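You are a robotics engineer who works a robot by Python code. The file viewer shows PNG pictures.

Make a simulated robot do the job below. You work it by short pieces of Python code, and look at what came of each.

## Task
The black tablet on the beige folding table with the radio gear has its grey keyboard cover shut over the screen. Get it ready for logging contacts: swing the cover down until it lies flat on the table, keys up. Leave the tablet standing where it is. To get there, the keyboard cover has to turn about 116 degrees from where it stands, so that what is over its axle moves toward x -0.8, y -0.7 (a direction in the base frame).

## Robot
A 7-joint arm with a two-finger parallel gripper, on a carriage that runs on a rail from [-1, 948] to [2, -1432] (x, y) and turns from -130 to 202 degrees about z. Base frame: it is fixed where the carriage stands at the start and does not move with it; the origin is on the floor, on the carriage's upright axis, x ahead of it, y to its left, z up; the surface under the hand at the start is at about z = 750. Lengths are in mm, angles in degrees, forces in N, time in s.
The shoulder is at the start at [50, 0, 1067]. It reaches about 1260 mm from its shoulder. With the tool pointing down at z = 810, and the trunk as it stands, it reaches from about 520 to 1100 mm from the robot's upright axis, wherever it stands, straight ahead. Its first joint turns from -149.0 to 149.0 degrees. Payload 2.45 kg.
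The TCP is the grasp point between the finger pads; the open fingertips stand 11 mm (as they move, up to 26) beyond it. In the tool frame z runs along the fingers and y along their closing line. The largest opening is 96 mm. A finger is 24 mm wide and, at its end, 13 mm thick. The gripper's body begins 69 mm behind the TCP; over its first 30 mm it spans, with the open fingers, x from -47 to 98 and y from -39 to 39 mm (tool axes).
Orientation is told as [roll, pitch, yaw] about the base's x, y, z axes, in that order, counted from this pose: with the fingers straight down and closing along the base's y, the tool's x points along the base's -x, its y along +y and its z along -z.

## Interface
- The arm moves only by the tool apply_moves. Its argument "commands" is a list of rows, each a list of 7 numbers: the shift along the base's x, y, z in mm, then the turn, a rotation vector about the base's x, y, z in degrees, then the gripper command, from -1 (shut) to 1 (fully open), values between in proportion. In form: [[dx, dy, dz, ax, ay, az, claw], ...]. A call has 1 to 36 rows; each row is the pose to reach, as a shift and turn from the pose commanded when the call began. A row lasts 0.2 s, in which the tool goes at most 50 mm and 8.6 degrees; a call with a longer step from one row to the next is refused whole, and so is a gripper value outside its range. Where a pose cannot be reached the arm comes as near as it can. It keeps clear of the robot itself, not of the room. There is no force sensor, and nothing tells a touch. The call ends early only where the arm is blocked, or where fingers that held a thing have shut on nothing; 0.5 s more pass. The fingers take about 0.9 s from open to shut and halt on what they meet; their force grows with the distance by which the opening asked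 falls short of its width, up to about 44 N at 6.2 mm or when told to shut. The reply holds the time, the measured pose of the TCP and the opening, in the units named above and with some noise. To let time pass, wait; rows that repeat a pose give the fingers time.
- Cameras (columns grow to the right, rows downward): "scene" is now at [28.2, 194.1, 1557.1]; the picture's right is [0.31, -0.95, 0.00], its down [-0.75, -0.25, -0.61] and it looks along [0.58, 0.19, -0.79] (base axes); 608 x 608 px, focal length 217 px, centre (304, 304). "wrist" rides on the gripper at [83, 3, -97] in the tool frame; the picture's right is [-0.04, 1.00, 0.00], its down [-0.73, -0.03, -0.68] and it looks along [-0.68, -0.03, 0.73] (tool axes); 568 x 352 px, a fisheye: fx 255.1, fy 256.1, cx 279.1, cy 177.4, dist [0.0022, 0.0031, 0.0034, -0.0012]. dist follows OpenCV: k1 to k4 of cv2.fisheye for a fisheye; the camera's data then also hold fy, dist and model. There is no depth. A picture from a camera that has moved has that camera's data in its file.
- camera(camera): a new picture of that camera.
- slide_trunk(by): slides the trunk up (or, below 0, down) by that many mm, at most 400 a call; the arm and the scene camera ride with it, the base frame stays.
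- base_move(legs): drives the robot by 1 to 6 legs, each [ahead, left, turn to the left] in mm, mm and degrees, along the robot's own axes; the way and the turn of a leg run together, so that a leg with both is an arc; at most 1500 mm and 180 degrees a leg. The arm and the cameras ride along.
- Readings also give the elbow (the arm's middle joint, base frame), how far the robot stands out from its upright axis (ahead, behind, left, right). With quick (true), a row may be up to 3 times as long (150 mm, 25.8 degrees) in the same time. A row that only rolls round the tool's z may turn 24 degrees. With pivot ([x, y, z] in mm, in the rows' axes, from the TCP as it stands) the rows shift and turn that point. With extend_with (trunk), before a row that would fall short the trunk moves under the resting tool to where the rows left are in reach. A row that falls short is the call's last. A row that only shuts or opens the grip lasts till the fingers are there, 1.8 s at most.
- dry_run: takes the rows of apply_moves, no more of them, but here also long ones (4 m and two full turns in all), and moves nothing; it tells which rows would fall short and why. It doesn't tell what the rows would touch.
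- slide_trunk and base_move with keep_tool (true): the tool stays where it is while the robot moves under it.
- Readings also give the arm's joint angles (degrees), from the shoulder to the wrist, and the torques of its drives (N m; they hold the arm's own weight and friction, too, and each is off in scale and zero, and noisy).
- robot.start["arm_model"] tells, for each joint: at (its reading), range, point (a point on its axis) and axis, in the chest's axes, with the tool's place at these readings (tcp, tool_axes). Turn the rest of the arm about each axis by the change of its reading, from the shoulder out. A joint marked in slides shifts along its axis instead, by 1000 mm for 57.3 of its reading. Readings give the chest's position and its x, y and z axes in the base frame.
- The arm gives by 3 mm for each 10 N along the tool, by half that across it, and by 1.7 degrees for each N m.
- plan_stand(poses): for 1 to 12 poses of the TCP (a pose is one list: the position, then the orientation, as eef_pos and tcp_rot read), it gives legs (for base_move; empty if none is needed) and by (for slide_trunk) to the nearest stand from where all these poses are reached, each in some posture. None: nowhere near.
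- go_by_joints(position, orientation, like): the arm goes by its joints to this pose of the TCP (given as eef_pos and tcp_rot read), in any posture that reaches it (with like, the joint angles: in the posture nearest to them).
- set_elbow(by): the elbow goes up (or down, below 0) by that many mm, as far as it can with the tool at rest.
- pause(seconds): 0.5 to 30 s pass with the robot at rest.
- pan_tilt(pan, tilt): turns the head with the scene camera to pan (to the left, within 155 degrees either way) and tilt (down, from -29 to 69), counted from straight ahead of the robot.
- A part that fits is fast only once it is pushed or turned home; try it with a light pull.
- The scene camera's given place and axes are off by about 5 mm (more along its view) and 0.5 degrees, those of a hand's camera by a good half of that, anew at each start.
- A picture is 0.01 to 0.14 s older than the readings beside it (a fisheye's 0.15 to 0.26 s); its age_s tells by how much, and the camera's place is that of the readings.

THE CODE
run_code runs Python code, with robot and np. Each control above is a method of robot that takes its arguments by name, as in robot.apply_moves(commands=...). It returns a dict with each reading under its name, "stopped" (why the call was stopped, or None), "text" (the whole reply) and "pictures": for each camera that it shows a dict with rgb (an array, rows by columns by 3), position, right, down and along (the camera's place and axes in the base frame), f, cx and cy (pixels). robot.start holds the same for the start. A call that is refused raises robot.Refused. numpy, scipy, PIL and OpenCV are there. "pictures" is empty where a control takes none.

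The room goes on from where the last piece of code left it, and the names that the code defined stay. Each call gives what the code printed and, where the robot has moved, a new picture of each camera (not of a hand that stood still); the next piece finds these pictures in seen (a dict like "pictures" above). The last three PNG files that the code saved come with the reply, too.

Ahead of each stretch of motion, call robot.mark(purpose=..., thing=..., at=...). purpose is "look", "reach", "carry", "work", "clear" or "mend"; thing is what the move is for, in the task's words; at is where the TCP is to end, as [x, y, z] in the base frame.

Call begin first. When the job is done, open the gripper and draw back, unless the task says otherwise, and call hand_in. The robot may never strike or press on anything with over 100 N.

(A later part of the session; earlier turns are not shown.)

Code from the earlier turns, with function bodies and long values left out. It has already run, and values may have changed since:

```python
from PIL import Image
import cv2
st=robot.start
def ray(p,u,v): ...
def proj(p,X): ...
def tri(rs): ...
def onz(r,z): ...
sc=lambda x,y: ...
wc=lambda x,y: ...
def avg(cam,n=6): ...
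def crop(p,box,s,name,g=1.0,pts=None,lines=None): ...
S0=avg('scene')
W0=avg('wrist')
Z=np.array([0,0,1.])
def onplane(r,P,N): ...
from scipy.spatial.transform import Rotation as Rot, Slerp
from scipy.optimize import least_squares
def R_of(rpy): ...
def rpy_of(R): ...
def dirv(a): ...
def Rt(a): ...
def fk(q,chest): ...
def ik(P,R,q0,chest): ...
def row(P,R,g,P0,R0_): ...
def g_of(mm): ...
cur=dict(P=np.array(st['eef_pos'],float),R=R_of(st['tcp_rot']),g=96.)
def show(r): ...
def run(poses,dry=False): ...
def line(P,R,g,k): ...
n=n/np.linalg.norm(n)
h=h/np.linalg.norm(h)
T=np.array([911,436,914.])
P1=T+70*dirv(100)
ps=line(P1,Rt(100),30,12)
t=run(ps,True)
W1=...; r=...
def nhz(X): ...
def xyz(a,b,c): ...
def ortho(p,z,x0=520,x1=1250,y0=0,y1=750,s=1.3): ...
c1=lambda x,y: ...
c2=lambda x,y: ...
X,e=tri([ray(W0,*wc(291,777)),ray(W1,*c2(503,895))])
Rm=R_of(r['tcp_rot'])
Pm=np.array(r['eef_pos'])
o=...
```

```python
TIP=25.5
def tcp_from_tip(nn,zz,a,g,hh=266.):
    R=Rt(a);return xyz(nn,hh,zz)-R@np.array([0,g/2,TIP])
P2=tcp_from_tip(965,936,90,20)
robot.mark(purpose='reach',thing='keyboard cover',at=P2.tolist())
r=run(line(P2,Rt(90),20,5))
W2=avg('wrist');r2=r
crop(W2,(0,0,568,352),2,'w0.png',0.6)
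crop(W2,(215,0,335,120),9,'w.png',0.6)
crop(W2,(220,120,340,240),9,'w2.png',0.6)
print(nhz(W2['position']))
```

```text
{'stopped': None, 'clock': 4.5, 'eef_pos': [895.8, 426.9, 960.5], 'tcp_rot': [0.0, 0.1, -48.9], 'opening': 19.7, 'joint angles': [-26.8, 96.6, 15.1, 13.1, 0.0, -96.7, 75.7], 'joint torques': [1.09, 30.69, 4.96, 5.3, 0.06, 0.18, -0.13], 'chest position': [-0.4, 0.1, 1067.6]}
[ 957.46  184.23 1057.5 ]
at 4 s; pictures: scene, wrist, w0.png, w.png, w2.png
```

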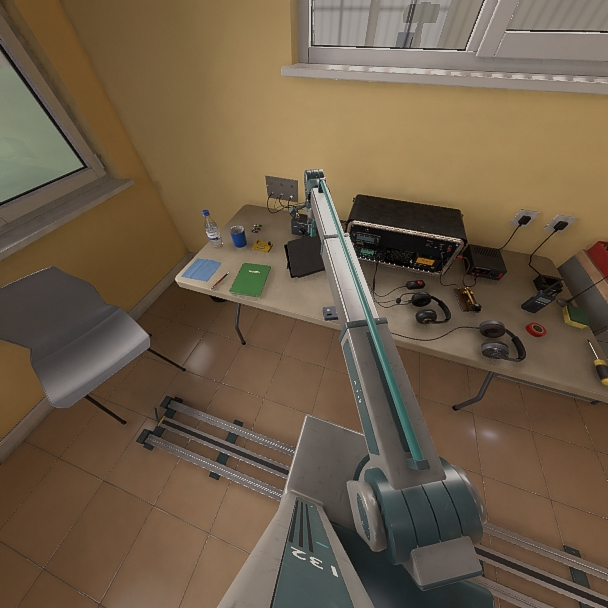

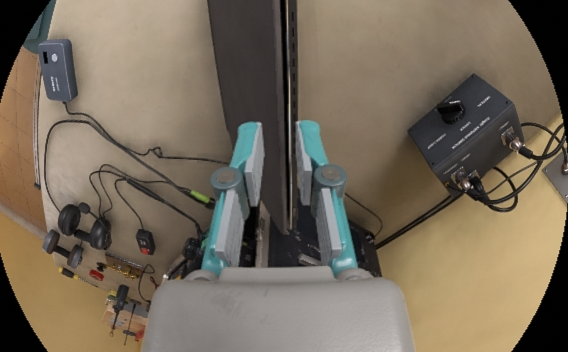

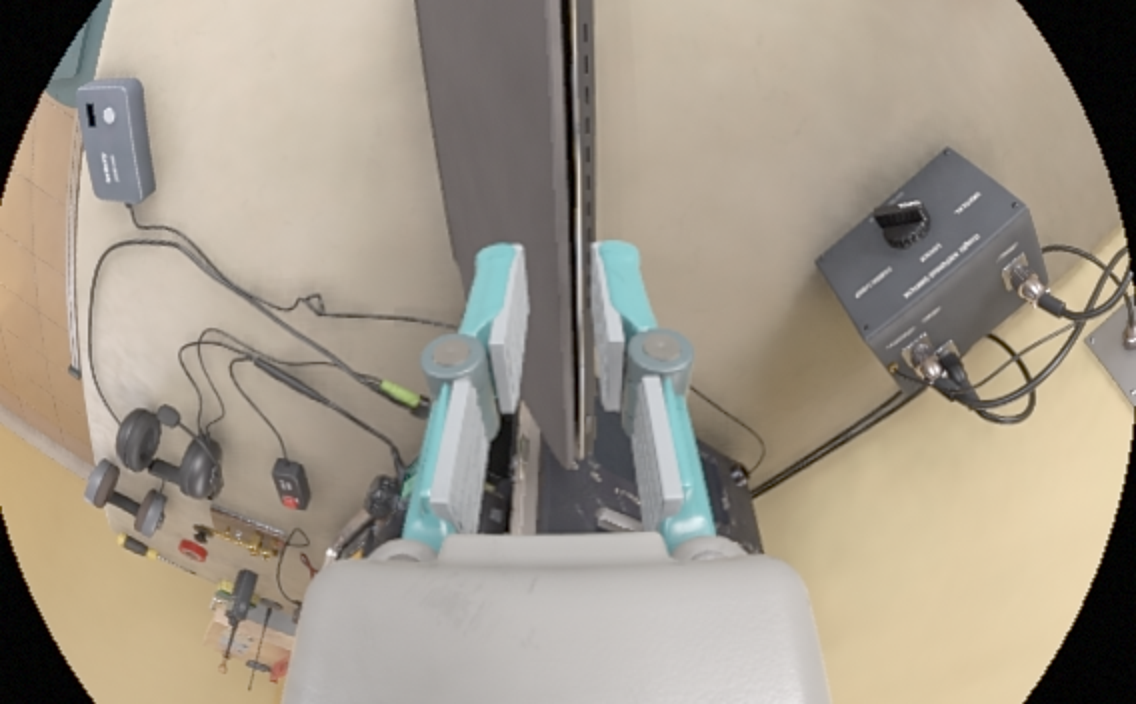

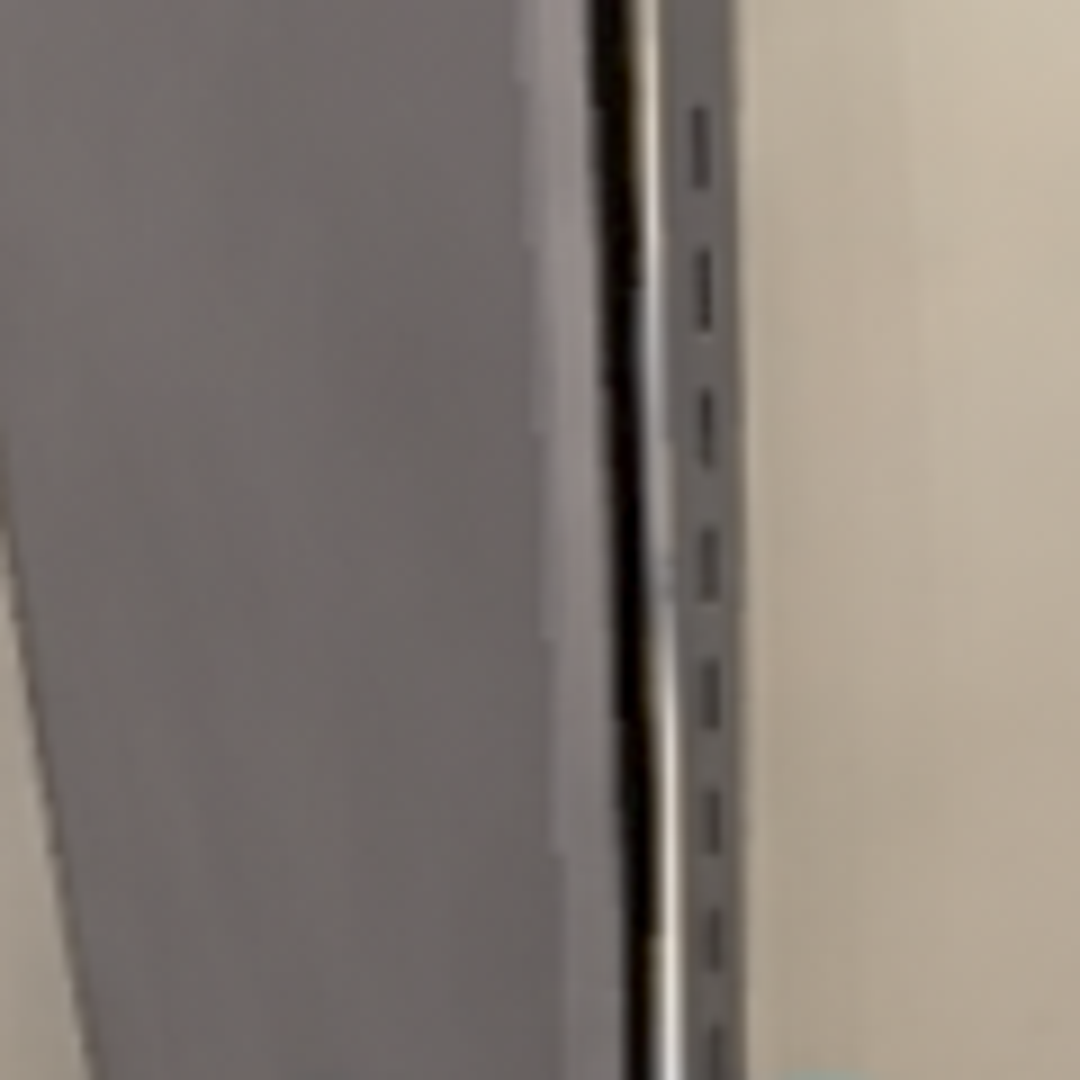

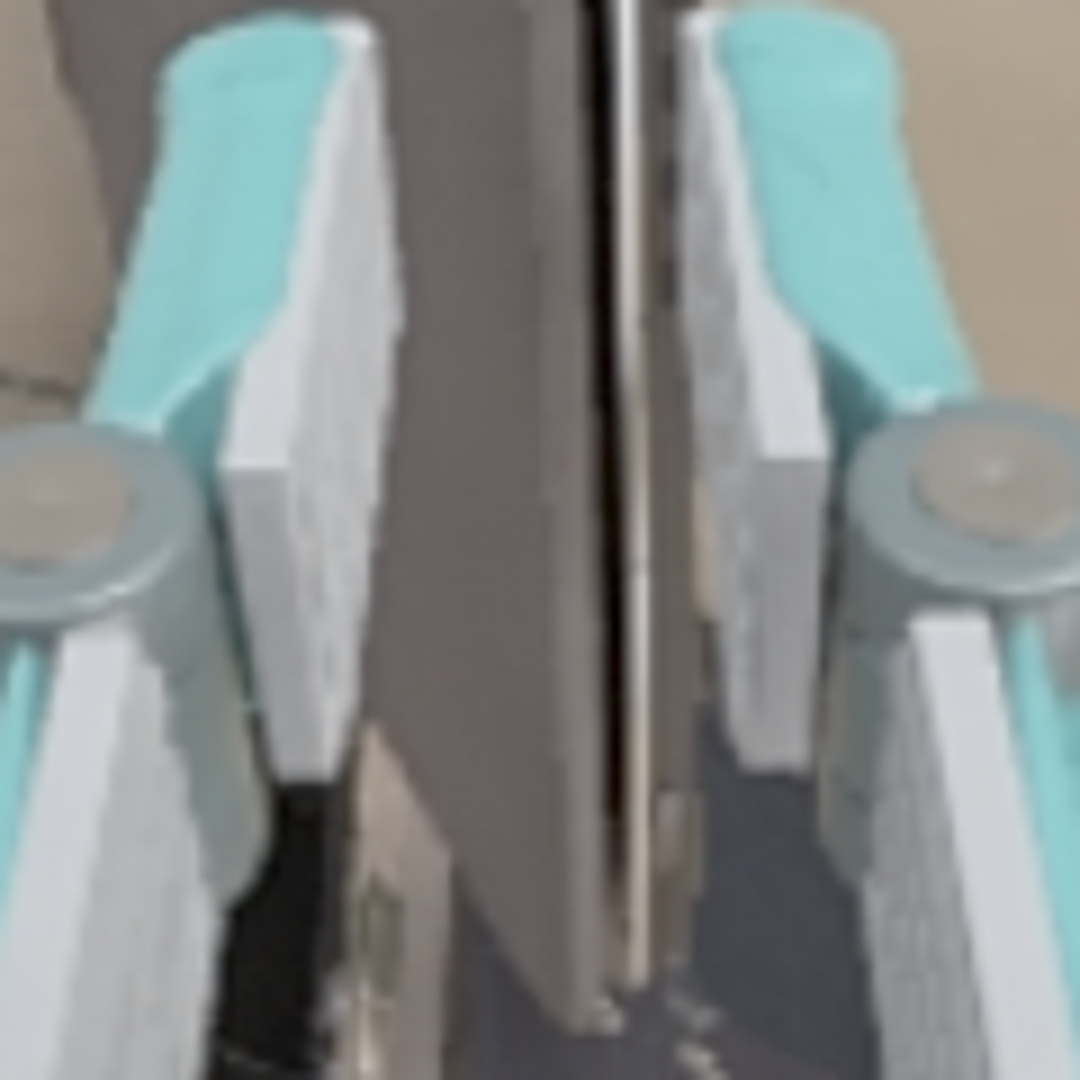

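```python
from scipy.ndimage import map_coordinates
def prof(p,z,ns,hs):
    g=np.asarray(p['rgb'],float).mean(2);out=[]
    for hh in hs:
        uv=proj(p,np.array([xyz(a,hh,z) for a in ns]));out.append(map_coordinates(g,[uv[:,1],uv[:,0]],order=3))
    return np.mean(out,0)
from scipy.signal import find_peaks
def edges(p,z,n0,n1,hs,thr=4):
    ns=np.arange(n0,n1,.05);v=prof(p,z,ns,hs);d=np.gradient(v,ns)
    pk,_=find_peaks(abs(d),height=thr);return [(round(float(ns[i]),2),int(d[i])) for i in pk]
W2=avg('wrist',12)
for p in (W1,W2):
    print(nhz(p['position']))
    for hs in (np.arange(205,235,1.),np.arange(245,275,1.)): print(edges(p,918,948,980,hs))
c3=lambda x,y:(220+x/9-.5,120+y/9-.5)
for a,b in [((496,83),(699,147)),((503,210),(702,290)),((509,335),(706,428)),((516,454),(708,563)),((520,573),(711,695)),((526,690),(713,822)),((536,905),(716,1060))]:
    X,e=tri([ray(W1,*c1(*a)),ray(W2,*c1(*b))]);print('slot',nhz(X),e)
X,e=tri([ray(W1,*c2(425,925)),ray(W2,*c3(595,1035))]);print('cR',nhz(X),e)
X,e=tri([ray(W1,*c2(505,910)),ray(W2,*c3(636,987))]);print('tR',nhz(X),e)
Rm=cur['R'];Pm=cur['P']
for nm,uv,y in [('L near',c3(376,30),-9.9),('R near',c3(682,22),9.9),('L far',c3(405,315),-9.9),('R far',c3(680,305),9.9),('L rootn',c3(288,468),-9.9),('R rootn',c3(763,458),9.9),('L rootf',c3(335,780),-9.9),('R rootf',c3(745,770),9.9)]:
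    o,d=ray(W2,*uv);o=Rm.T@(o-Pm);d=Rm.T@d
    print(nm,o+d*(y-o[1])/d[1], o+d*((11 if ('near' in nm or 'rootn' in nm) else -11)-o[0])/d[0])
print(o)
Rm=R_of(st['tcp_rot']);Pm=np.array(st['eef_pos'])
crop(W0,(120,125,450,245),4,'w.png',0.8)
```

```text
[1004.97  186.64 1077.8 ]
[(955.65, 14), (960.1, -57), (966.1, 112), (967.25, -73), (968.7, 5), (969.8, -21), (970.7, 19), (973.6, -9)]
[(955.4, 22), (959.7, -48), (965.85, 136), (966.95, -115), (969.5, -18), (970.5, 18), (973.25, -11)]
[ 957.46  184.23 1057.5 ]
[(953.55, 16), (954.65, 18), (956.1, 5), (957.25, -78), (960.15, 121), (961.1, -89), (963.2, -17), (964.0, 25), (964.75, -6), (965.85, 87), (966.8, -9)]
[(953.45, 15), (957.15, -58), (960.0, 195), (961.0, -177), (963.05, -11), (964.05, 31), (965.6, 70), (966.65, -8), (968.85, 4), (979.5, -5)]
slot [964.66 203.27 892.67] [0.4, 0.4]
slot [964.63 213.78 892.39] [0.4, 0.4]
slot [964.66 224.15 892.65] [0.3, 0.3]
slot [964.64 234.54 892.33] [0.3, 0.3]
slot [964.64 244.79 893.2 ] [0.3, 0.3]
slot [964.63 255.39 893.14] [0.2, 0.2]
slot [964.64 275.85 894.07] [0.4, 0.4]
cR [955.34 389.79 916.09] [0.3, 0.3]
tR [960.06 409.9  895.78] [0.0, 0.0]
L near [12.78 -9.9  21.79] [ 11.   -10.22  24.82]
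R near [-7.97  9.9  56.74] [11.    8.33 24.45]
L far [-9.3  -9.9  22.73] [-11.   -10.13  24.95]
R far [-39.61   9.9   62.38] [-11.     8.15  25.05]
L rootn [ 22.06  -9.9  -27.81] [ 11.   -12.19 -15.18]
R rootn [ 13.03   9.9  -17.84] [ 11.    10.12 -15.53]
L rootf [  3.63  -9.9  -28.17] [-11.   -12.21 -15.47]
R rootf [-12.8   9.9 -14. ] [-11.     9.76 -15.56]
[ 81.77   2.46 -96.  ]
at 4 s; pictures: w.png
```

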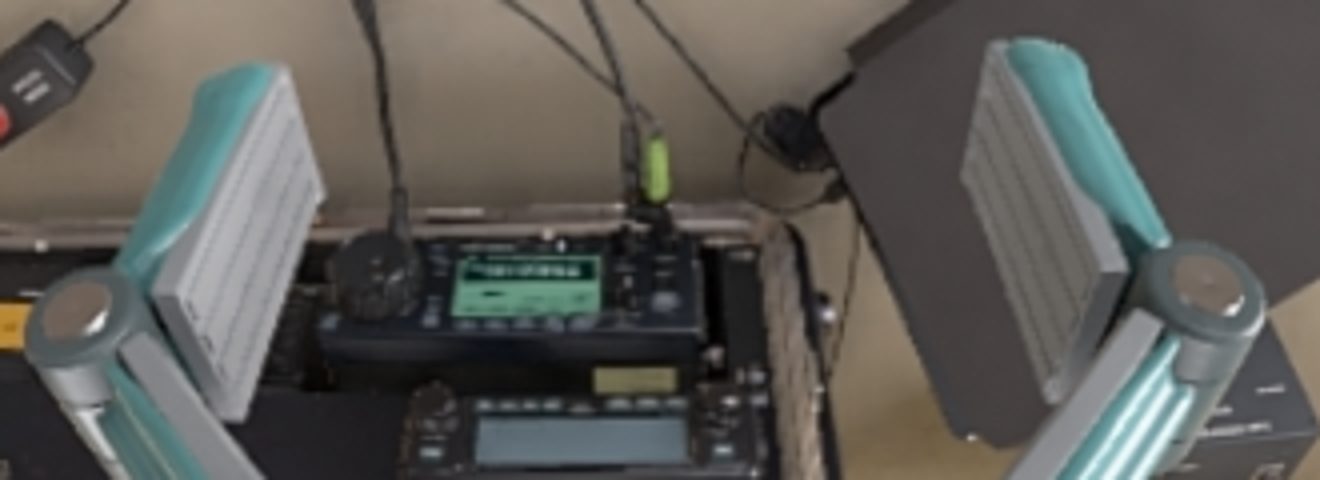

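```python
def virt(p,z,s,n0=600,n1=1350,h0=100,h1=800):
    ns=np.arange(n0,n1,1/s);hs=np.arange(h0,h1,1/s)
    Hh,Nn=np.meshgrid(hs,ns,indexing='ij')
    X=Nn.reshape(-1,1)*n+Hh.reshape(-1,1)*h+z*Z
    uv=proj(p,X).reshape(*Hh.shape,2).astype(np.float32)
    g=(255*(np.asarray(p['rgb'],float).mean(2)/255)**.7).astype(np.uint8)
    m=np.zeros(g.shape,np.uint8);cv2.circle(m,(279,177),272,255,-1);m[:6]=0;m[-6:]=0
    if p is W0: m[130:,120:215]=0;m[130:,355:445]=0
    else: m[112:,190:368]=0
    m[260:,130:425]=0
    return cv2.remap(g,uv[...,0],uv[...,1],cv2.INTER_CUBIC),cv2.remap(m,uv[...,0],uv[...,1],cv2.INTER_NEAREST),(lambda q:proj(p,np.array([xyz(n0+a/s,h0+b/s,z) for a,b in q])))
def match(pa,pb,z=760,s=1.,win=21,maxd=40):
    a,ma,fa=virt(pa,z,s);b,mb,fb=virt(pb,z,s)
    m=cv2.erode(ma&mb,np.ones((25,25),np.uint8))
    q=cv2.goodFeaturesToTrack(a,300,.02,10,mask=m,blockSize=7)
    q2,ok,_=cv2.calcOpticalFlowPyrLK(a,b,q,None,winSize=(win,win),maxLevel=2)
    q3,ok2,_=cv2.calcOpticalFlowPyrLK(b,a,q2,None,winSize=(win,win),maxLevel=2)
    q,q2,q3=q[:,0],q2[:,0],q3[:,0]
    ncc=np.array([np.corrcoef(cv2.getRectSubPix(a,(win,win),tuple(map(float,x))).ravel(),cv2.getRectSubPix(b,(win,win),tuple(map(float,np.clip(y,0,690)))).ravel())[0,1] for x,y in zip(q,q2)])
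    k=(ok[:,0]>0)&(np.linalg.norm(q-q3,axis=1)<.4)&(ncc>.9)&(np.linalg.norm(q-q2,axis=1)<maxd)
    vis=cv2.cvtColor(np.hstack([a,b]),cv2.COLOR_GRAY2RGB)
    for x,y in zip(q[k],q2[k]): cv2.circle(vis,(int(x[0]),int(x[1])),2,(255,0,0),-1);cv2.circle(vis,(int(y[0])+a.shape[1],int(y[1])),2,(255,0,0),-1)
    return fa(q[k]),fb(q2[k]),vis
A,B,vis=match(W1,W2);Image.fromarray(vis).save('m.png');print(len(A))
for a,b in list(zip(A,B))[:60]:
    X,e=tri([ray(W1,*a),ray(W2,*b)]);print(nhz(X),e)
A0,B0,vis=match(W0,W2,751,maxd=10);Image.fromarray(vis).save('m0.png');print(len(A0))
for a,b in zip(A0,B0):
    X,e=tri([ray(W0,*a),ray(W2,*b)]);print(nhz(X),e)
```

```text
numpy/lib/_function_base_impl.py:3065: RuntimeWarning: invalid value encountered in divide
  c /= stddev[:, None]
numpy/lib/_function_base_impl.py:3066: RuntimeWarning: invalid value encountered in divide
  c /= stddev[None, :]
51
[1175.8   306.68  790.56] [0.4, 0.4]
[1192.05  314.65  798.69] [0.3, 0.3]
[1172.5   348.1   804.79] [0.5, 0.5]
[1159.78  364.12  802.94] [0.7, 0.7]
[1187.44  331.36  816.61] [0.5, 0.5]
[1185.    301.87  797.36] [0.2, 0.2]
[1213.92  298.2   806.78] [0.4, 0.4]
[1197.12  319.81  817.97] [0.4, 0.4]
[1154.2   371.35  803.66] [0.6, 0.6]
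[648.13 270.87 794.32] [0.9, 0.9]
[1225.97  283.86  808.72] [0.4, 0.4]
[761.83 392.64 757.6 ] [0.8, 0.8]
[660.87 458.74 758.45] [1.3, 1.3]
[683.56 206.05 813.11] [0.1, 0.1]
[1172.16  327.    768.9 ] [0.0, 0.0]
[747.09 396.2  756.74] [0.8, 0.8]
[756.21 404.81 762.08] [0.7, 0.7]
[615.7  427.67 758.2 ] [1.5, 1.5]
[761.37 439.68 779.98] [1.0, 1.0]
[764.75 404.05 760.2 ] [0.7, 0.7]
[645.49 288.89 788.5 ] [1.0, 1.0]
[651.07 451.55 755.01] [1.3, 1.3]
[1233.48  273.72  755.05] [0.4, 0.4]
[1218.33  291.05  807.68] [0.4, 0.4]
[1148.51  377.26  749.63] [0.2, 0.2]
[693.53 193.24 798.99] [0.1, 0.1]
[669.75 267.74 796.11] [0.8, 0.8]
[639.4  420.22 758.88] [1.4, 1.4]
[674.07 450.75 759.59] [1.3, 1.3]
[694.49 194.59 785.91] [0.2, 0.2]
[730.75 401.56 757.49] [1.0, 1.0]
[1179.5   342.64  831.32] [0.5, 0.5]
[670.48 258.82 795.96] [0.9, 0.9]
[613.55 627.23 745.72] [1.8, 1.8]
[1178.52  332.8   778.04] [0.5, 0.5]
[669.14 267.77 780.93] [0.5, 0.5]
[705.23 390.06 761.36] [1.0, 1.0]
[1200.42  573.84  795.57] [2.8, 2.8]
[678.12 243.45 798.11] [0.8, 0.8]
[714.92 396.75 763.23] [1.0, 1.0]
[654.82 323.14 768.63] [1.0, 1.0]
[614.38 457.37 736.29] [1.3, 1.3]
[651.94 305.34 772.12] [0.9, 0.9]
[623.78 476.7  754.44] [1.9, 1.9]
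[775.23 438.12 790.27] [1.0, 1.0]
[600.08 377.6  694.76] [3.2, 3.2]
[644.63 280.46 792.2 ] [0.9, 0.9]
[634.9  320.5  765.75] [1.0, 1.0]
[696.48 440.54 771.97] [1.2, 1.2]
[1182.08  329.34  797.79] [0.5, 0.5]
[691.61 211.97 802.62] [0.1, 0.1]
2
[619.61 473.73 742.6 ] [0.7, 0.7]
[628.82 468.45 743.06] [0.7, 0.7]
at 4 s; pictures: m.png, m0.png
```

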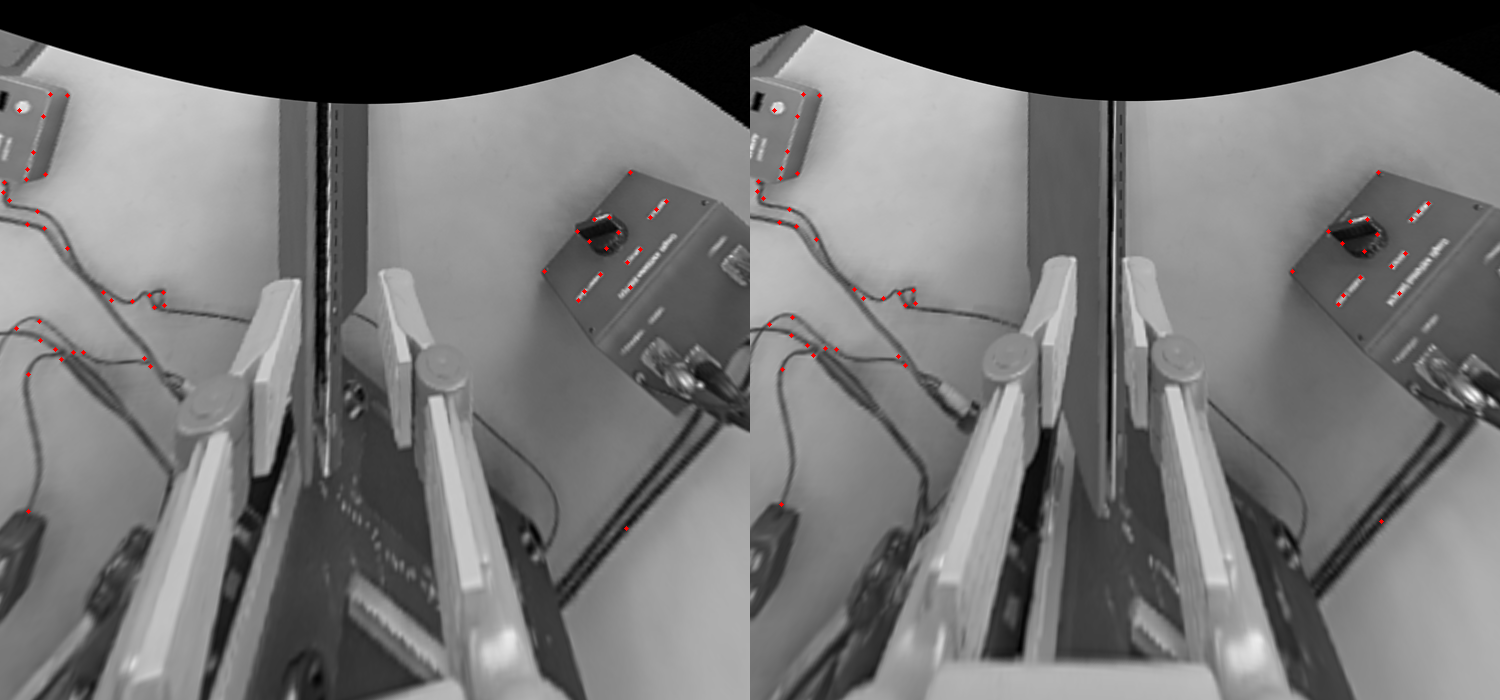

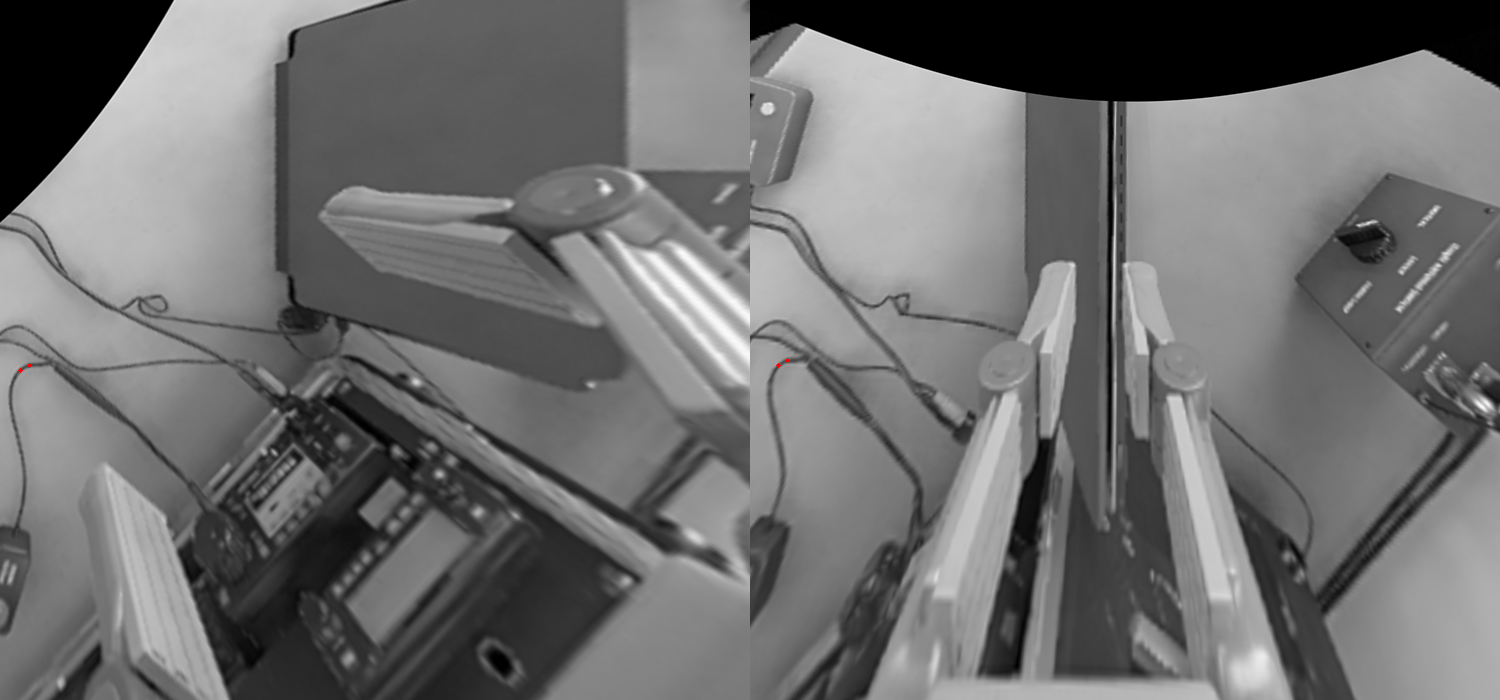

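```python
import warnings;warnings.filterwarnings('ignore')
def vpx(p,x,y,z=751): return proj(p,xyz(600+x,100+y,z))[0]
def adj(p,m,e):
    C=np.c_[p['right'],p['down'],p['along']];U,_,Vt=np.linalg.svd(C);C=U@Vt
    C2=Rot.from_rotvec(e[3:],degrees=True).as_matrix()@C@Rot.from_rotvec(m[3:],degrees=True).as_matrix()
    q=dict(p);q.update(position=p['position']+C@m[:3]+e[:3],right=C2[:,0],down=C2[:,1],along=C2[:,2]);return q
tracks=[({1:a,2:b},.25) for a,b in zip(A,B)]
for a,b in [((496,83),(699,147)),((503,210),(702,290)),((509,335),(706,428)),((516,454),(708,563)),((520,573),(711,695)),((526,690),(713,822))]: tracks.append(({1:c1(*a),2:c1(*b)},.3))
tracks+=[({0:a,2:b},.7) for a,b in zip(A0,B0)]
for a,b in [((123,307),(872,306)),((166,318),(905,315)),((65,272),(816,265)),((277,270),(1026,272)),((153,312),(899,313))]: tracks.append(({0:vpx(W0,*a),2:vpx(W2,b[0]-750,b[1])},1.5))
lp=lambda p,a,hh,z=918:proj(p,xyz(a,hh,z))[0]
print(edges(W0,918,950,980,np.arange(175,205.)),edges(W0,918,950,980,np.arange(225,255.)))
for p in (W0,W1,W2): print(edges(p,752,865,900,np.arange(220,250.)),edges(p,752,865,900,np.arange(320,350.)))
def best(p,z,a,b,hh): 
    e=edges(p,z,a,b,np.arange(hh-15,hh+15.));return lp(p,max(e,key=lambda t:abs(t[1]))[0],hh,z)
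lines_={'cb':[(1,lp(W1,960.1,220)),(1,lp(W1,959.7,260)),(2,lp(W2,957.25,220)),(2,lp(W2,957.15,260)),(0,best(W0,918,950,980,190)),(0,best(W0,918,950,980,240))],
'cf':[(1,lp(W1,955.65,220)),(1,lp(W1,955.4,260)),(2,lp(W2,953.55,220)),(2,lp(W2,953.45,260))],
'tf':[(1,lp(W1,966.1,220)),(1,lp(W1,965.85,260)),(2,lp(W2,960.15,220)),(2,lp(W2,960.0,260))],
'tb':[(1,lp(W1,973.6,220)),(1,lp(W1,973.25,260)),(2,lp(W2,965.85,220)),(2,lp(W2,965.6,260))],
'hinge':[(i,best(p,752,865,885,hh)) for i,p in enumerate((W0,W1,W2)) for hh in (235,335)]}
def ba(views,tracks,lines_):
    def res(x,out=False):
        m=x[:6];ps=[adj(p,m,x[7+6*i:13+6*i]) for i,p in enumerate(views)];o=list(m/np.array([2.5]*3+[.3]*3))
        for i in range(len(views)): o+=list(x[7+6*i:13+6*i]/np.array([.6]*3+[.12]*3))
        for t,s in tracks:
            X,_=tri([ray(ps[i],*uv) for i,uv in t.items()])
            for i,uv in t.items(): o+=list((proj(ps[i],X)[0]-uv)/s)
        n_=n+x[6]*.01*h;L={}
        for k,obs in lines_.items():
            M=[];b=[]
            for i,uv in obs:
                oo,d=ray(ps[i],*uv);nr=np.array([-d[2],d@n_]);nr/=np.linalg.norm(nr);w=1/(.4 if i==0 or k=='hinge' else .15)
                M.append(nr*w);b.append(w*nr@np.array([(oo-266*h)@n_,oo[2]]))
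            s=np.linalg.lstsq(np.array(M),np.array(b),rcond=None)[0];L[k]=s;o+=list(np.array(M)@s-b)
        return (L,ps) if out else np.array(o)
    s=least_squares(res,np.zeros(7+6*len(views)),loss='soft_l1',f_scale=1.5,max_nfev=25)
    print(s.cost,s.x[:7]);print(s.x[7:].reshape(-1,6));L,ps=res(s.x,True);print(L);return L,ps,s.x
L,ps,xx=ba([W0,W1,W2],tracks,lines_)
print(nhz(tri([ray(ps[1],*c2(425,925)),ray(ps[2],*c3(595,1035))])[0]),nhz(tri([ray(ps[1],*c2(505,910)),ray(ps[2],*c3(636,987))])[0]))
```

```text
[(963.55, 12)] [(963.75, 16)]
[(874.2, -21), (887.35, 5)] [(874.15, -16), (887.5, 4)]
[(875.6, -25)] [(875.2, -18)]
[(875.35, -35), (877.55, 9)] [(874.45, -26), (877.55, 5)]
45.221185472442386 [ 1.91 -4.4  -0.22  0.44 -0.17 -0.46  0.08]
[[-0.11 -0.12 -0.33 -0.07  0.07 -0.02]
 [-0.28 -0.88 -0.33  0.17 -0.12  0.05]
 [ 0.41  1.33  0.86 -0.16  0.11 -0.01]]
{'cb': array([959.14, 910.72]), 'cf': array([955.32, 912.65]), 'tf': array([962.19, 897.61]), 'tb': array([968.93, 890.18]), 'hinge': array([872.12, 739.69])}
[957.98 377.99 917.26] [962.4  397.65 897.13]
at 4 s; pictures: none, as the robot has not moved
```

```python
P3=tcp_from_tip(964,903,90,20)
robot.mark(purpose='reach',thing='keyboard cover',at=P3.tolist())
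r=run(line(P3,Rt(90),20,5))
W3=avg('wrist',8);S3=avg('scene');r3=r
crop(W3,(215,0,335,120),9,'w.png',0.6)
crop(W3,(210,110,360,270),7,'w2.png',0.6)
crop(S3,(260,180,380,300),8,'s.png',0.6)
print(nhz(W3['position']),nhz(np.array(r['eef_pos'])),nhz(P3))
for hs in (np.arange(205,235,1.),np.arange(245,275,1.)): print(edges(W3,910,948,980,hs))
```

```text
{'stopped': None, 'clock': 5.7, 'eef_pos': [893.8, 425.3, 932.9], 'tcp_rot': [0.3, -0.1, -48.9], 'opening': 20.1, 'joint angles': [-26.8, 95.0, 15.0, 13.0, 0.0, -94.7, 75.7], 'joint torques': [0.21, 22.75, -1.06, -0.89, -0.04, -0.43, -0.04], 'chest position': [-0.3, -1.0, 1066.6]}
[ 956.91  183.35 1030.1 ] [953.27 266.53 932.9 ] [954.  266.  928.5]
[(955.3, 21), (956.4, 21), (958.2, 5), (959.2, -94), (962.3, 156), (963.05, -166), (963.85, 11), (964.9, -21), (965.7, 26), (966.55, -5), (967.55, 99), (968.6, -8)]
[(955.1, 15), (956.45, 8), (959.1, -60), (961.6, 33), (963.45, 27), (964.4, 30), (965.65, 27), (967.6, 17), (969.45, 4), (976.6, -6), (978.6, -4)]
at 6 s; pictures: scene, wrist, w.png, w2.png, s.png
```

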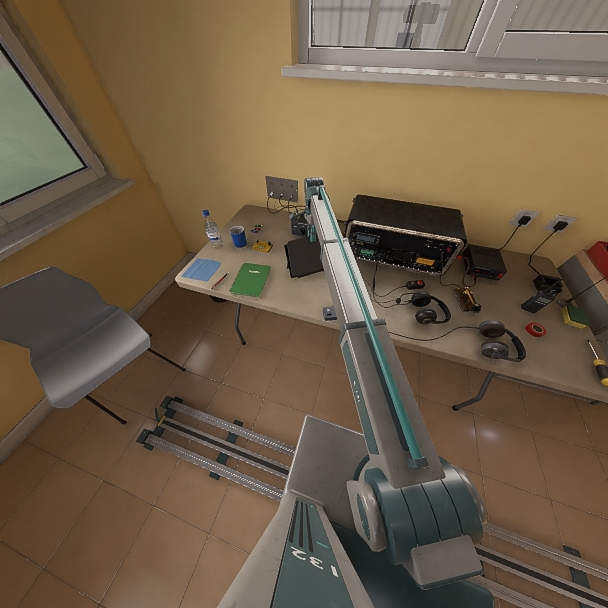

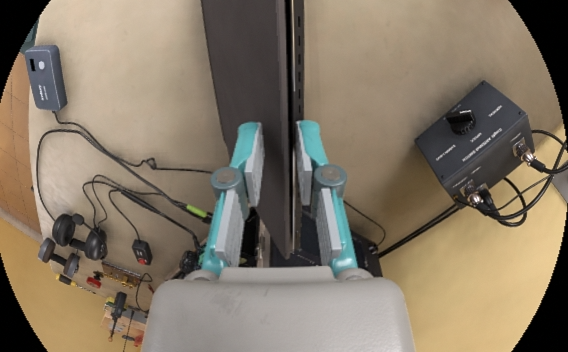

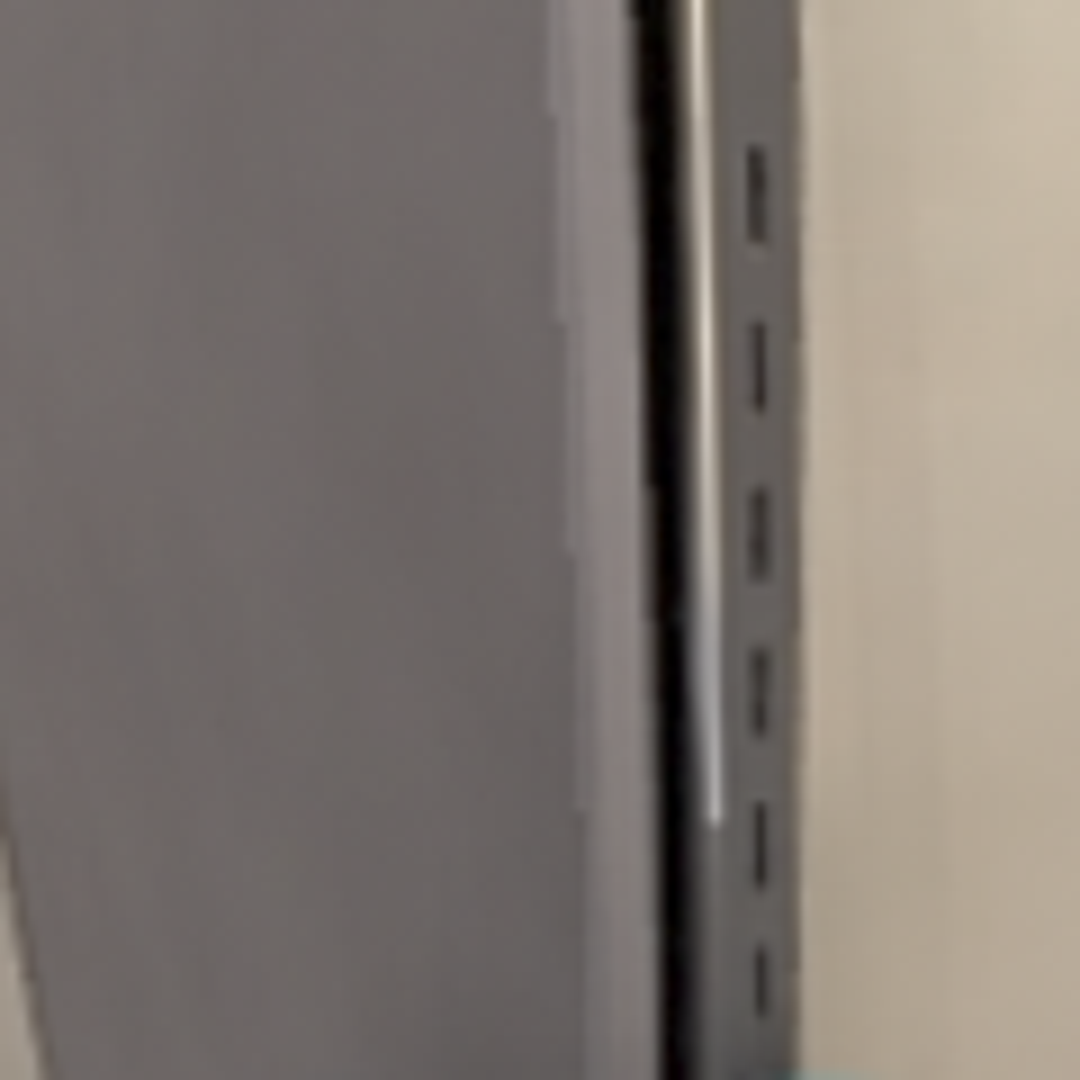

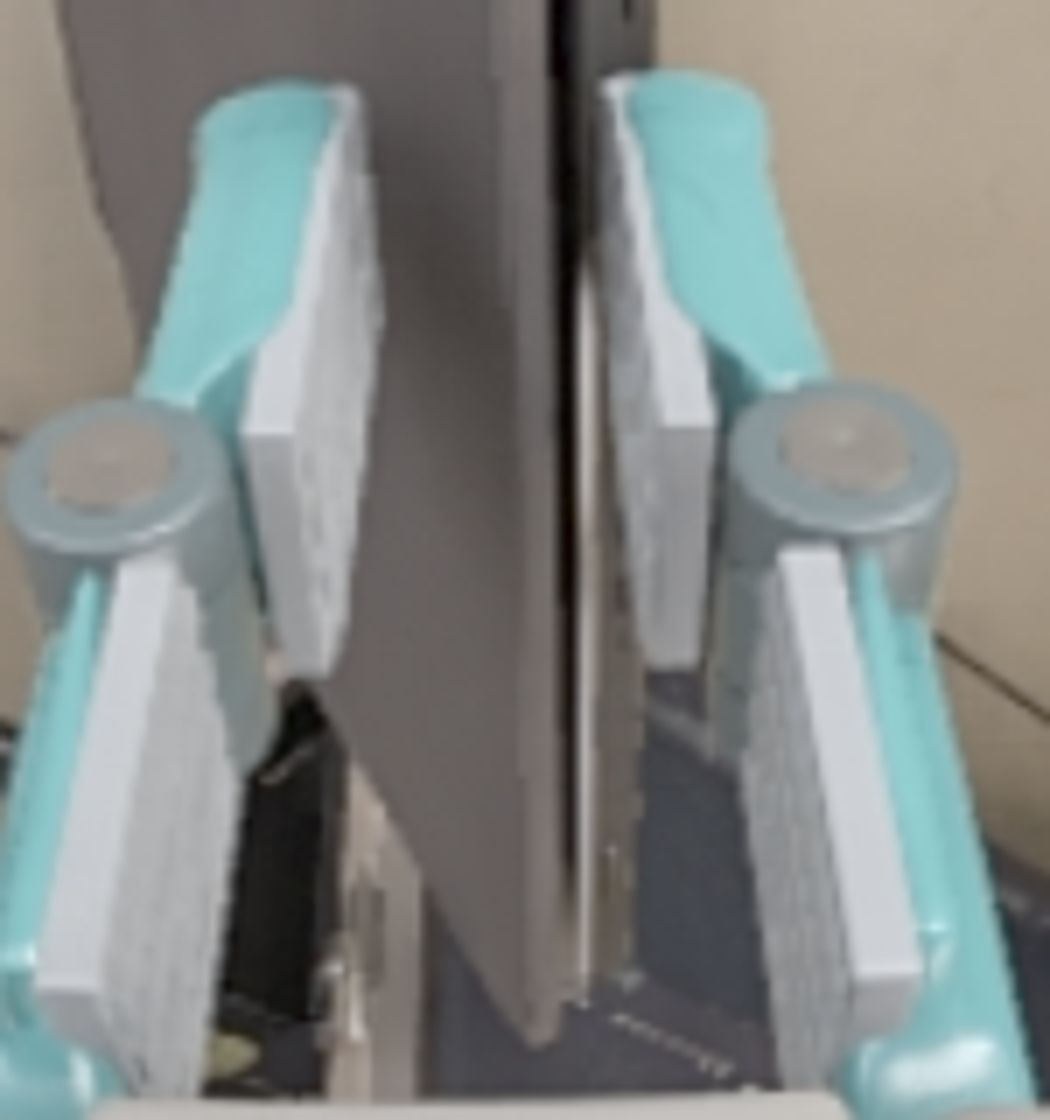

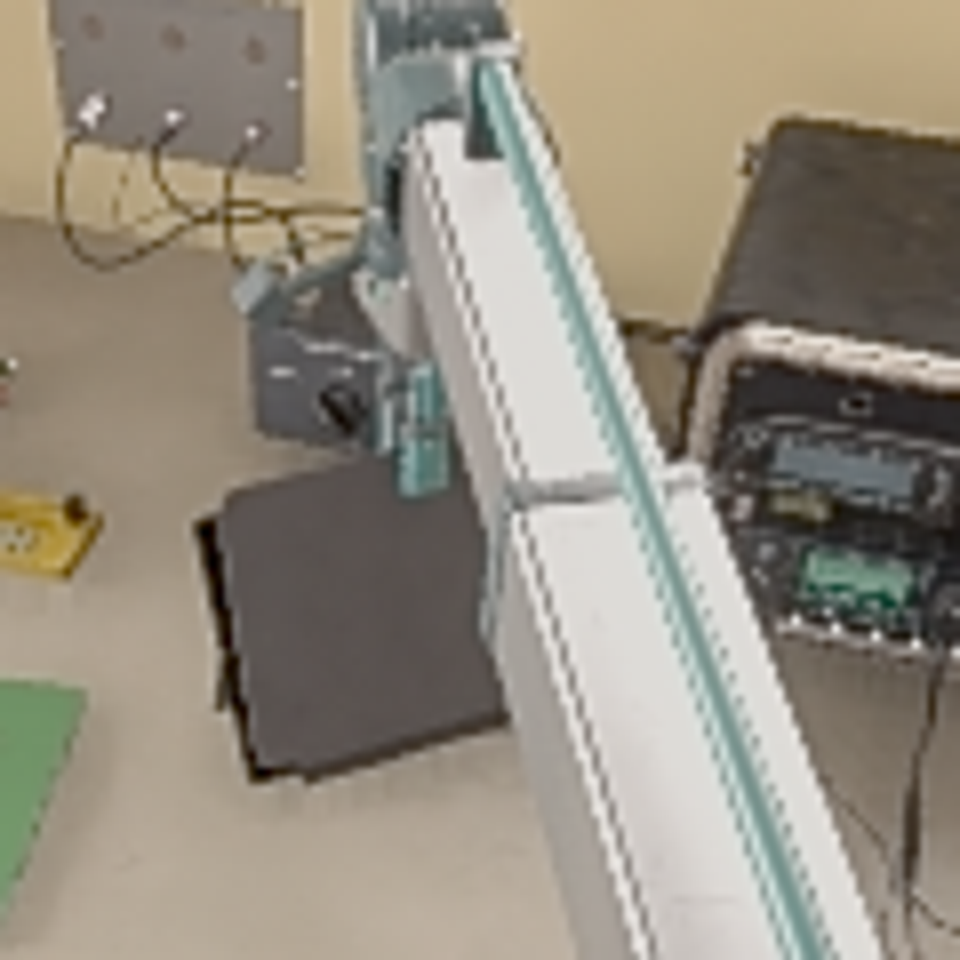

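```python
HN,HZ=877.,753.
def arc_pose(th,rad,a,g):
    t=np.radians(th);return (tcp_from_tip(HN-rad*np.cos(t),HZ+rad*np.sin(t),a,g),Rt(a),g)
ps=[(tcp_from_tip(963.5,909,90,20),Rt(90),20)]+[arc_pose(th,rad,90,20) for th,rad in [(118,178.2),(116.8,177.5),(115.3,176.5),(113.5,175.5),(111.3,174.5),(108.8,173.5),(106,173),(103,173)]]
print([nhz(p[0])+[10,0,-TIP] for p in ps])
robot.mark(purpose='work',thing='keyboard cover',at=ps[-1][0].tolist())
r=run(ps)
W4=avg('wrist');S4=avg('scene');r4=r
crop(W4,(160,0,420,280),4,'w.png',0.6)
crop(S4,(260,180,380,300),8,'s.png',0.6)
print(nhz(W4['position']),nhz(np.array(r['eef_pos'])),nhz(cur['P']))
print(edges(W4,935,900,930,np.arange(205,235,1.)),edges(W4,907,945,980,np.arange(205,235,1.)))
```

```text
[array([963.5, 266. , 909. ]), array([960.66, 266.  , 910.34]), array([957.03, 266.  , 911.43]), array([952.43, 266.  , 912.57]), array([946.98, 266.  , 913.94]), array([940.39, 266.  , 915.58]), array([932.91, 266.  , 917.24]), array([924.69, 266.  , 919.3 ]), array([915.92, 266.  , 921.57])]
{'stopped': None, 'clock': 8.0, 'eef_pos': [858.4, 394.1, 946.7], 'tcp_rot': [0.0, 0.1, -48.8], 'opening': 19.9, 'joint angles': [-26.0, 96.1, 13.7, 11.7, 0.1, -96.1, 74.9], 'joint torques': [1.44, 30.04, 4.16, 4.17, -0.04, 0.03, -0.1], 'chest position': [0.4, -1.2, 1068.0]}
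[ 907.34  184.07 1043.7 ] [906.08 266.8  946.7 ] [905.92 266.   947.07]
[(908.7, 7), (909.6, 30), (912.0, 4), (912.8, -99)] [(954.45, -4), (956.25, 145), (957.25, -138), (958.55, -12), (959.4, 13), (960.7, 98), (961.85, -7)]
at 8 s; pictures: scene, wrist, w.png, s.png
```

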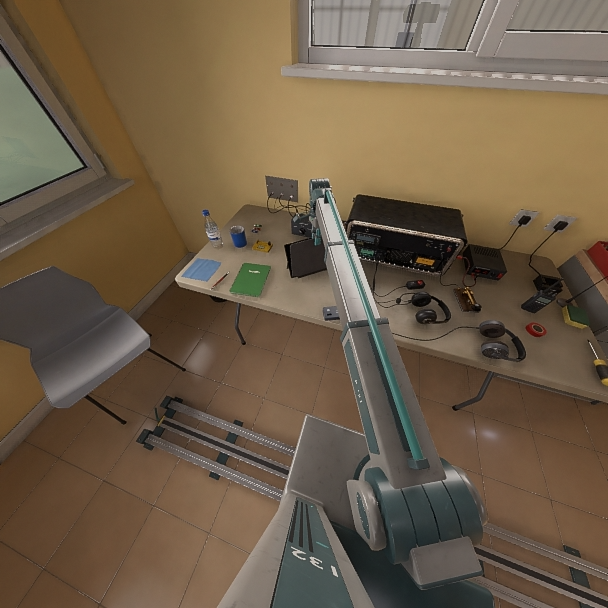

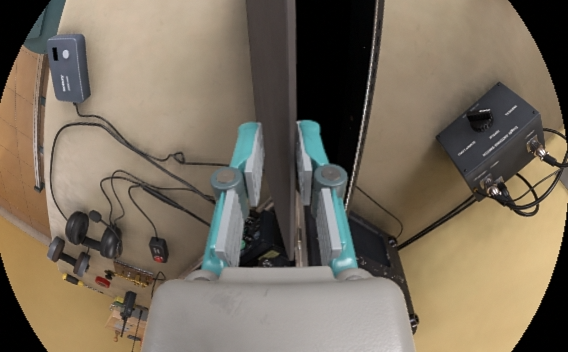

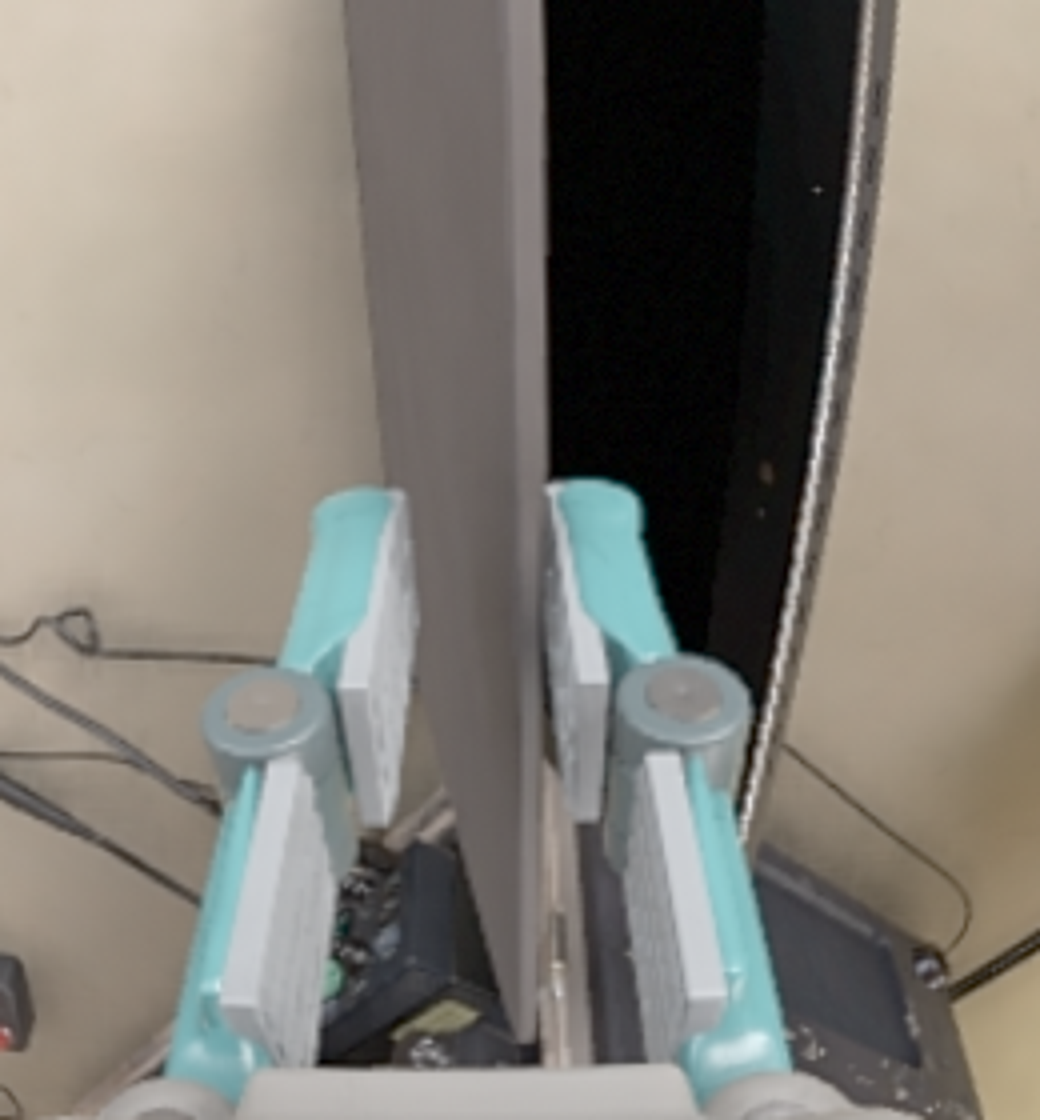

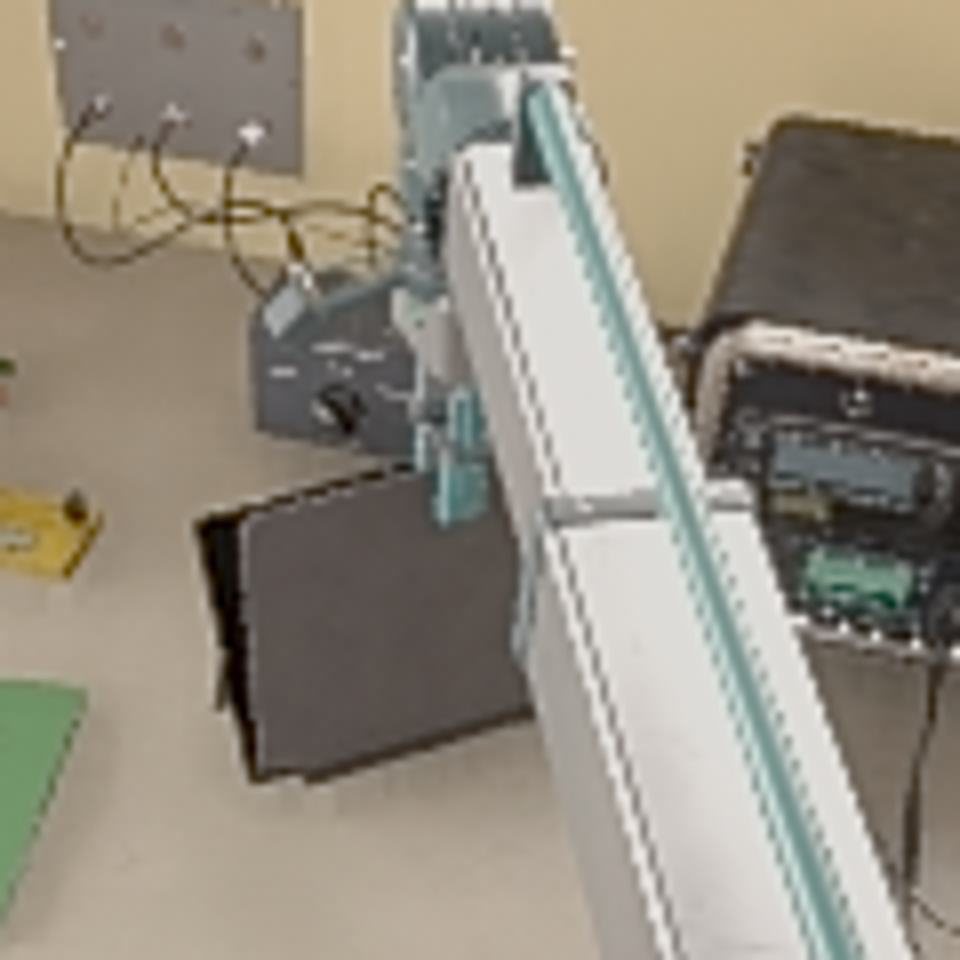

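```python
def camtool(p,rr):
    Rm=R_of(rr['tcp_rot']);return Rm.T@(p['position']-np.array(rr['eef_pos'])),Rm.T@np.c_[p['right'],p['down'],p['along']]
for p,rr in [(W0,st),(W2,r2),(W3,r3),(W4,r4)]: print(camtool(p,rr)[0])
Ct=np.mean([camtool(p,rr)[1] for p,rr in [(W0,st),(W2,r2),(W3,r3),(W4,r4)]],0)
WT=dict(W2);WT.update(position=np.zeros(3),right=Ct[:,0],down=Ct[:,1],along=Ct[:,2])
c0=lambda x,y:(120+x/4-.5,125+y/4-.5)
for nm,(a,b),(c,d) in [('tip near',(c0(287,66),c0(990,44)),(c3(376,26),c3(682,18))),('tip far',(c0(326,194),c0(961,176)),(c3(405,315),c3(680,305))),('pin',(c0(74,311),c0(1208,284)),(c3(45,500),c3(1000,478))),('root near outer',(c0(152,292),c0(1128,270)),(c3(222,468),c3(830,458))),('root far outer',(c0(222,422),c0(1068,400)),(c3(278,782),c3(806,772)))]:
    v=[ray(WT,*uv)[1] for uv in (a,b,c,d)];v=[w/-w[0] for w in v]
    D=(95.8-19.8)/((v[1][1]-v[0][1])-(v[3][1]-v[2][1]))
    print(nm,round(D,1),[w*D for w in v])
for (i,pa),(j,pb) in [((2,W2),(3,W3)),((2,W2),(4,W4)),((1,W1),(4,W4))]:
    a_,b_,_=match(pa,pb);print(len(a_));tracks+=[({i:a,j:b},.3) for a,b in list(zip(a_,b_))[:25]]
lines_['tf']+=[(4,lp(W4,956.25,220,907))];lines_['tb']+=[(4,lp(W4,960.7,220,907))]
lines_['hinge']+=[(4,best(W4,752,865,885,235))]
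L,pss,xx=ba([W0,W1,W2,W3,W4],tracks,lines_)
c4=lambda x,y:(210+x/7-.5,110+y/7-.5)
print(nhz(tri([ray(pss[1],*c2(425,925)),ray(pss[2],*c3(595,1035)),ray(pss[3],*c4(537,1047))])[0]))
print(nhz(onplane(ray(pss[4],160+522/4-.5,1043/4-.5),385*h,h)),nhz(onplane(ray(pss[3],*c4(537,1047)),385*h,h)))
```

```text
[ 83.53   2.6  -96.35]
[ 82.57   1.68 -96.86]
[ 83.     4.19 -97.32]
[ 82.9    1.45 -96.86]
tip near 73.9 [array([-73.85, -51.37, 111.35]), array([-73.85,  44.04, 110.93]), array([-73.85, -13.4 , 126.6 ]), array([-73.85,   6.01, 126.24])]
tip far 97.4 [array([-97.4 , -51.4 , 111.43]), array([-97.4 ,  43.79, 111.14]), array([-97.4 , -13.35, 126.99]), array([-97.4 ,   5.84, 127.13])]
pin 73.5 [array([-73.53, -65.31,  66.27]), array([-73.53,  57.24,  65.75]), array([-73.53, -27.28,  82.2 ]), array([-73.53,  19.27,  81.71])]
root near outer 74.9 [array([-74.92, -57.09,  70.41]), array([-74.92,  49.22,  69.68]), array([-74.92, -18.96,  85.72]), array([-74.92,  11.35,  85.08])]
root far outer 99.0 [array([-99.04, -57.08,  70.35]), array([-99.04,  49.16,  70.63]), array([-99.04, -19.05,  85.89]), array([-99.04,  11.18,  85.6 ])]
82
48
35
92.89590844826236 [ 0.74 -3.34 -0.88  0.47 -0.21 -0.8  -0.44]
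[[-0.08 -0.15 -0.32 -0.08  0.06 -0.03]
 [ 0.01 -0.78 -0.18  0.07 -0.03  0.1 ]
 [ 0.26  1.05  1.81 -0.19  0.16  0.06]
 [-0.39 -0.54  0.04 -0.07  0.07 -0.12]
 [ 0.18  0.62 -0.41  0.24 -0.34  0.01]]
{'cb': array([957.28, 911.  ]), 'cf': array([953.42, 912.91]), 'tf': array([960.19, 897.22]), 'tb': array([967.12, 890.92]), 'hinge': array([869.23, 741.59])}
[955.93 384.16 914.42]
[911.04 385.   927.39] [955.39 385.   913.44]
at 8 s; pictures: none, as the robot has not moved
```

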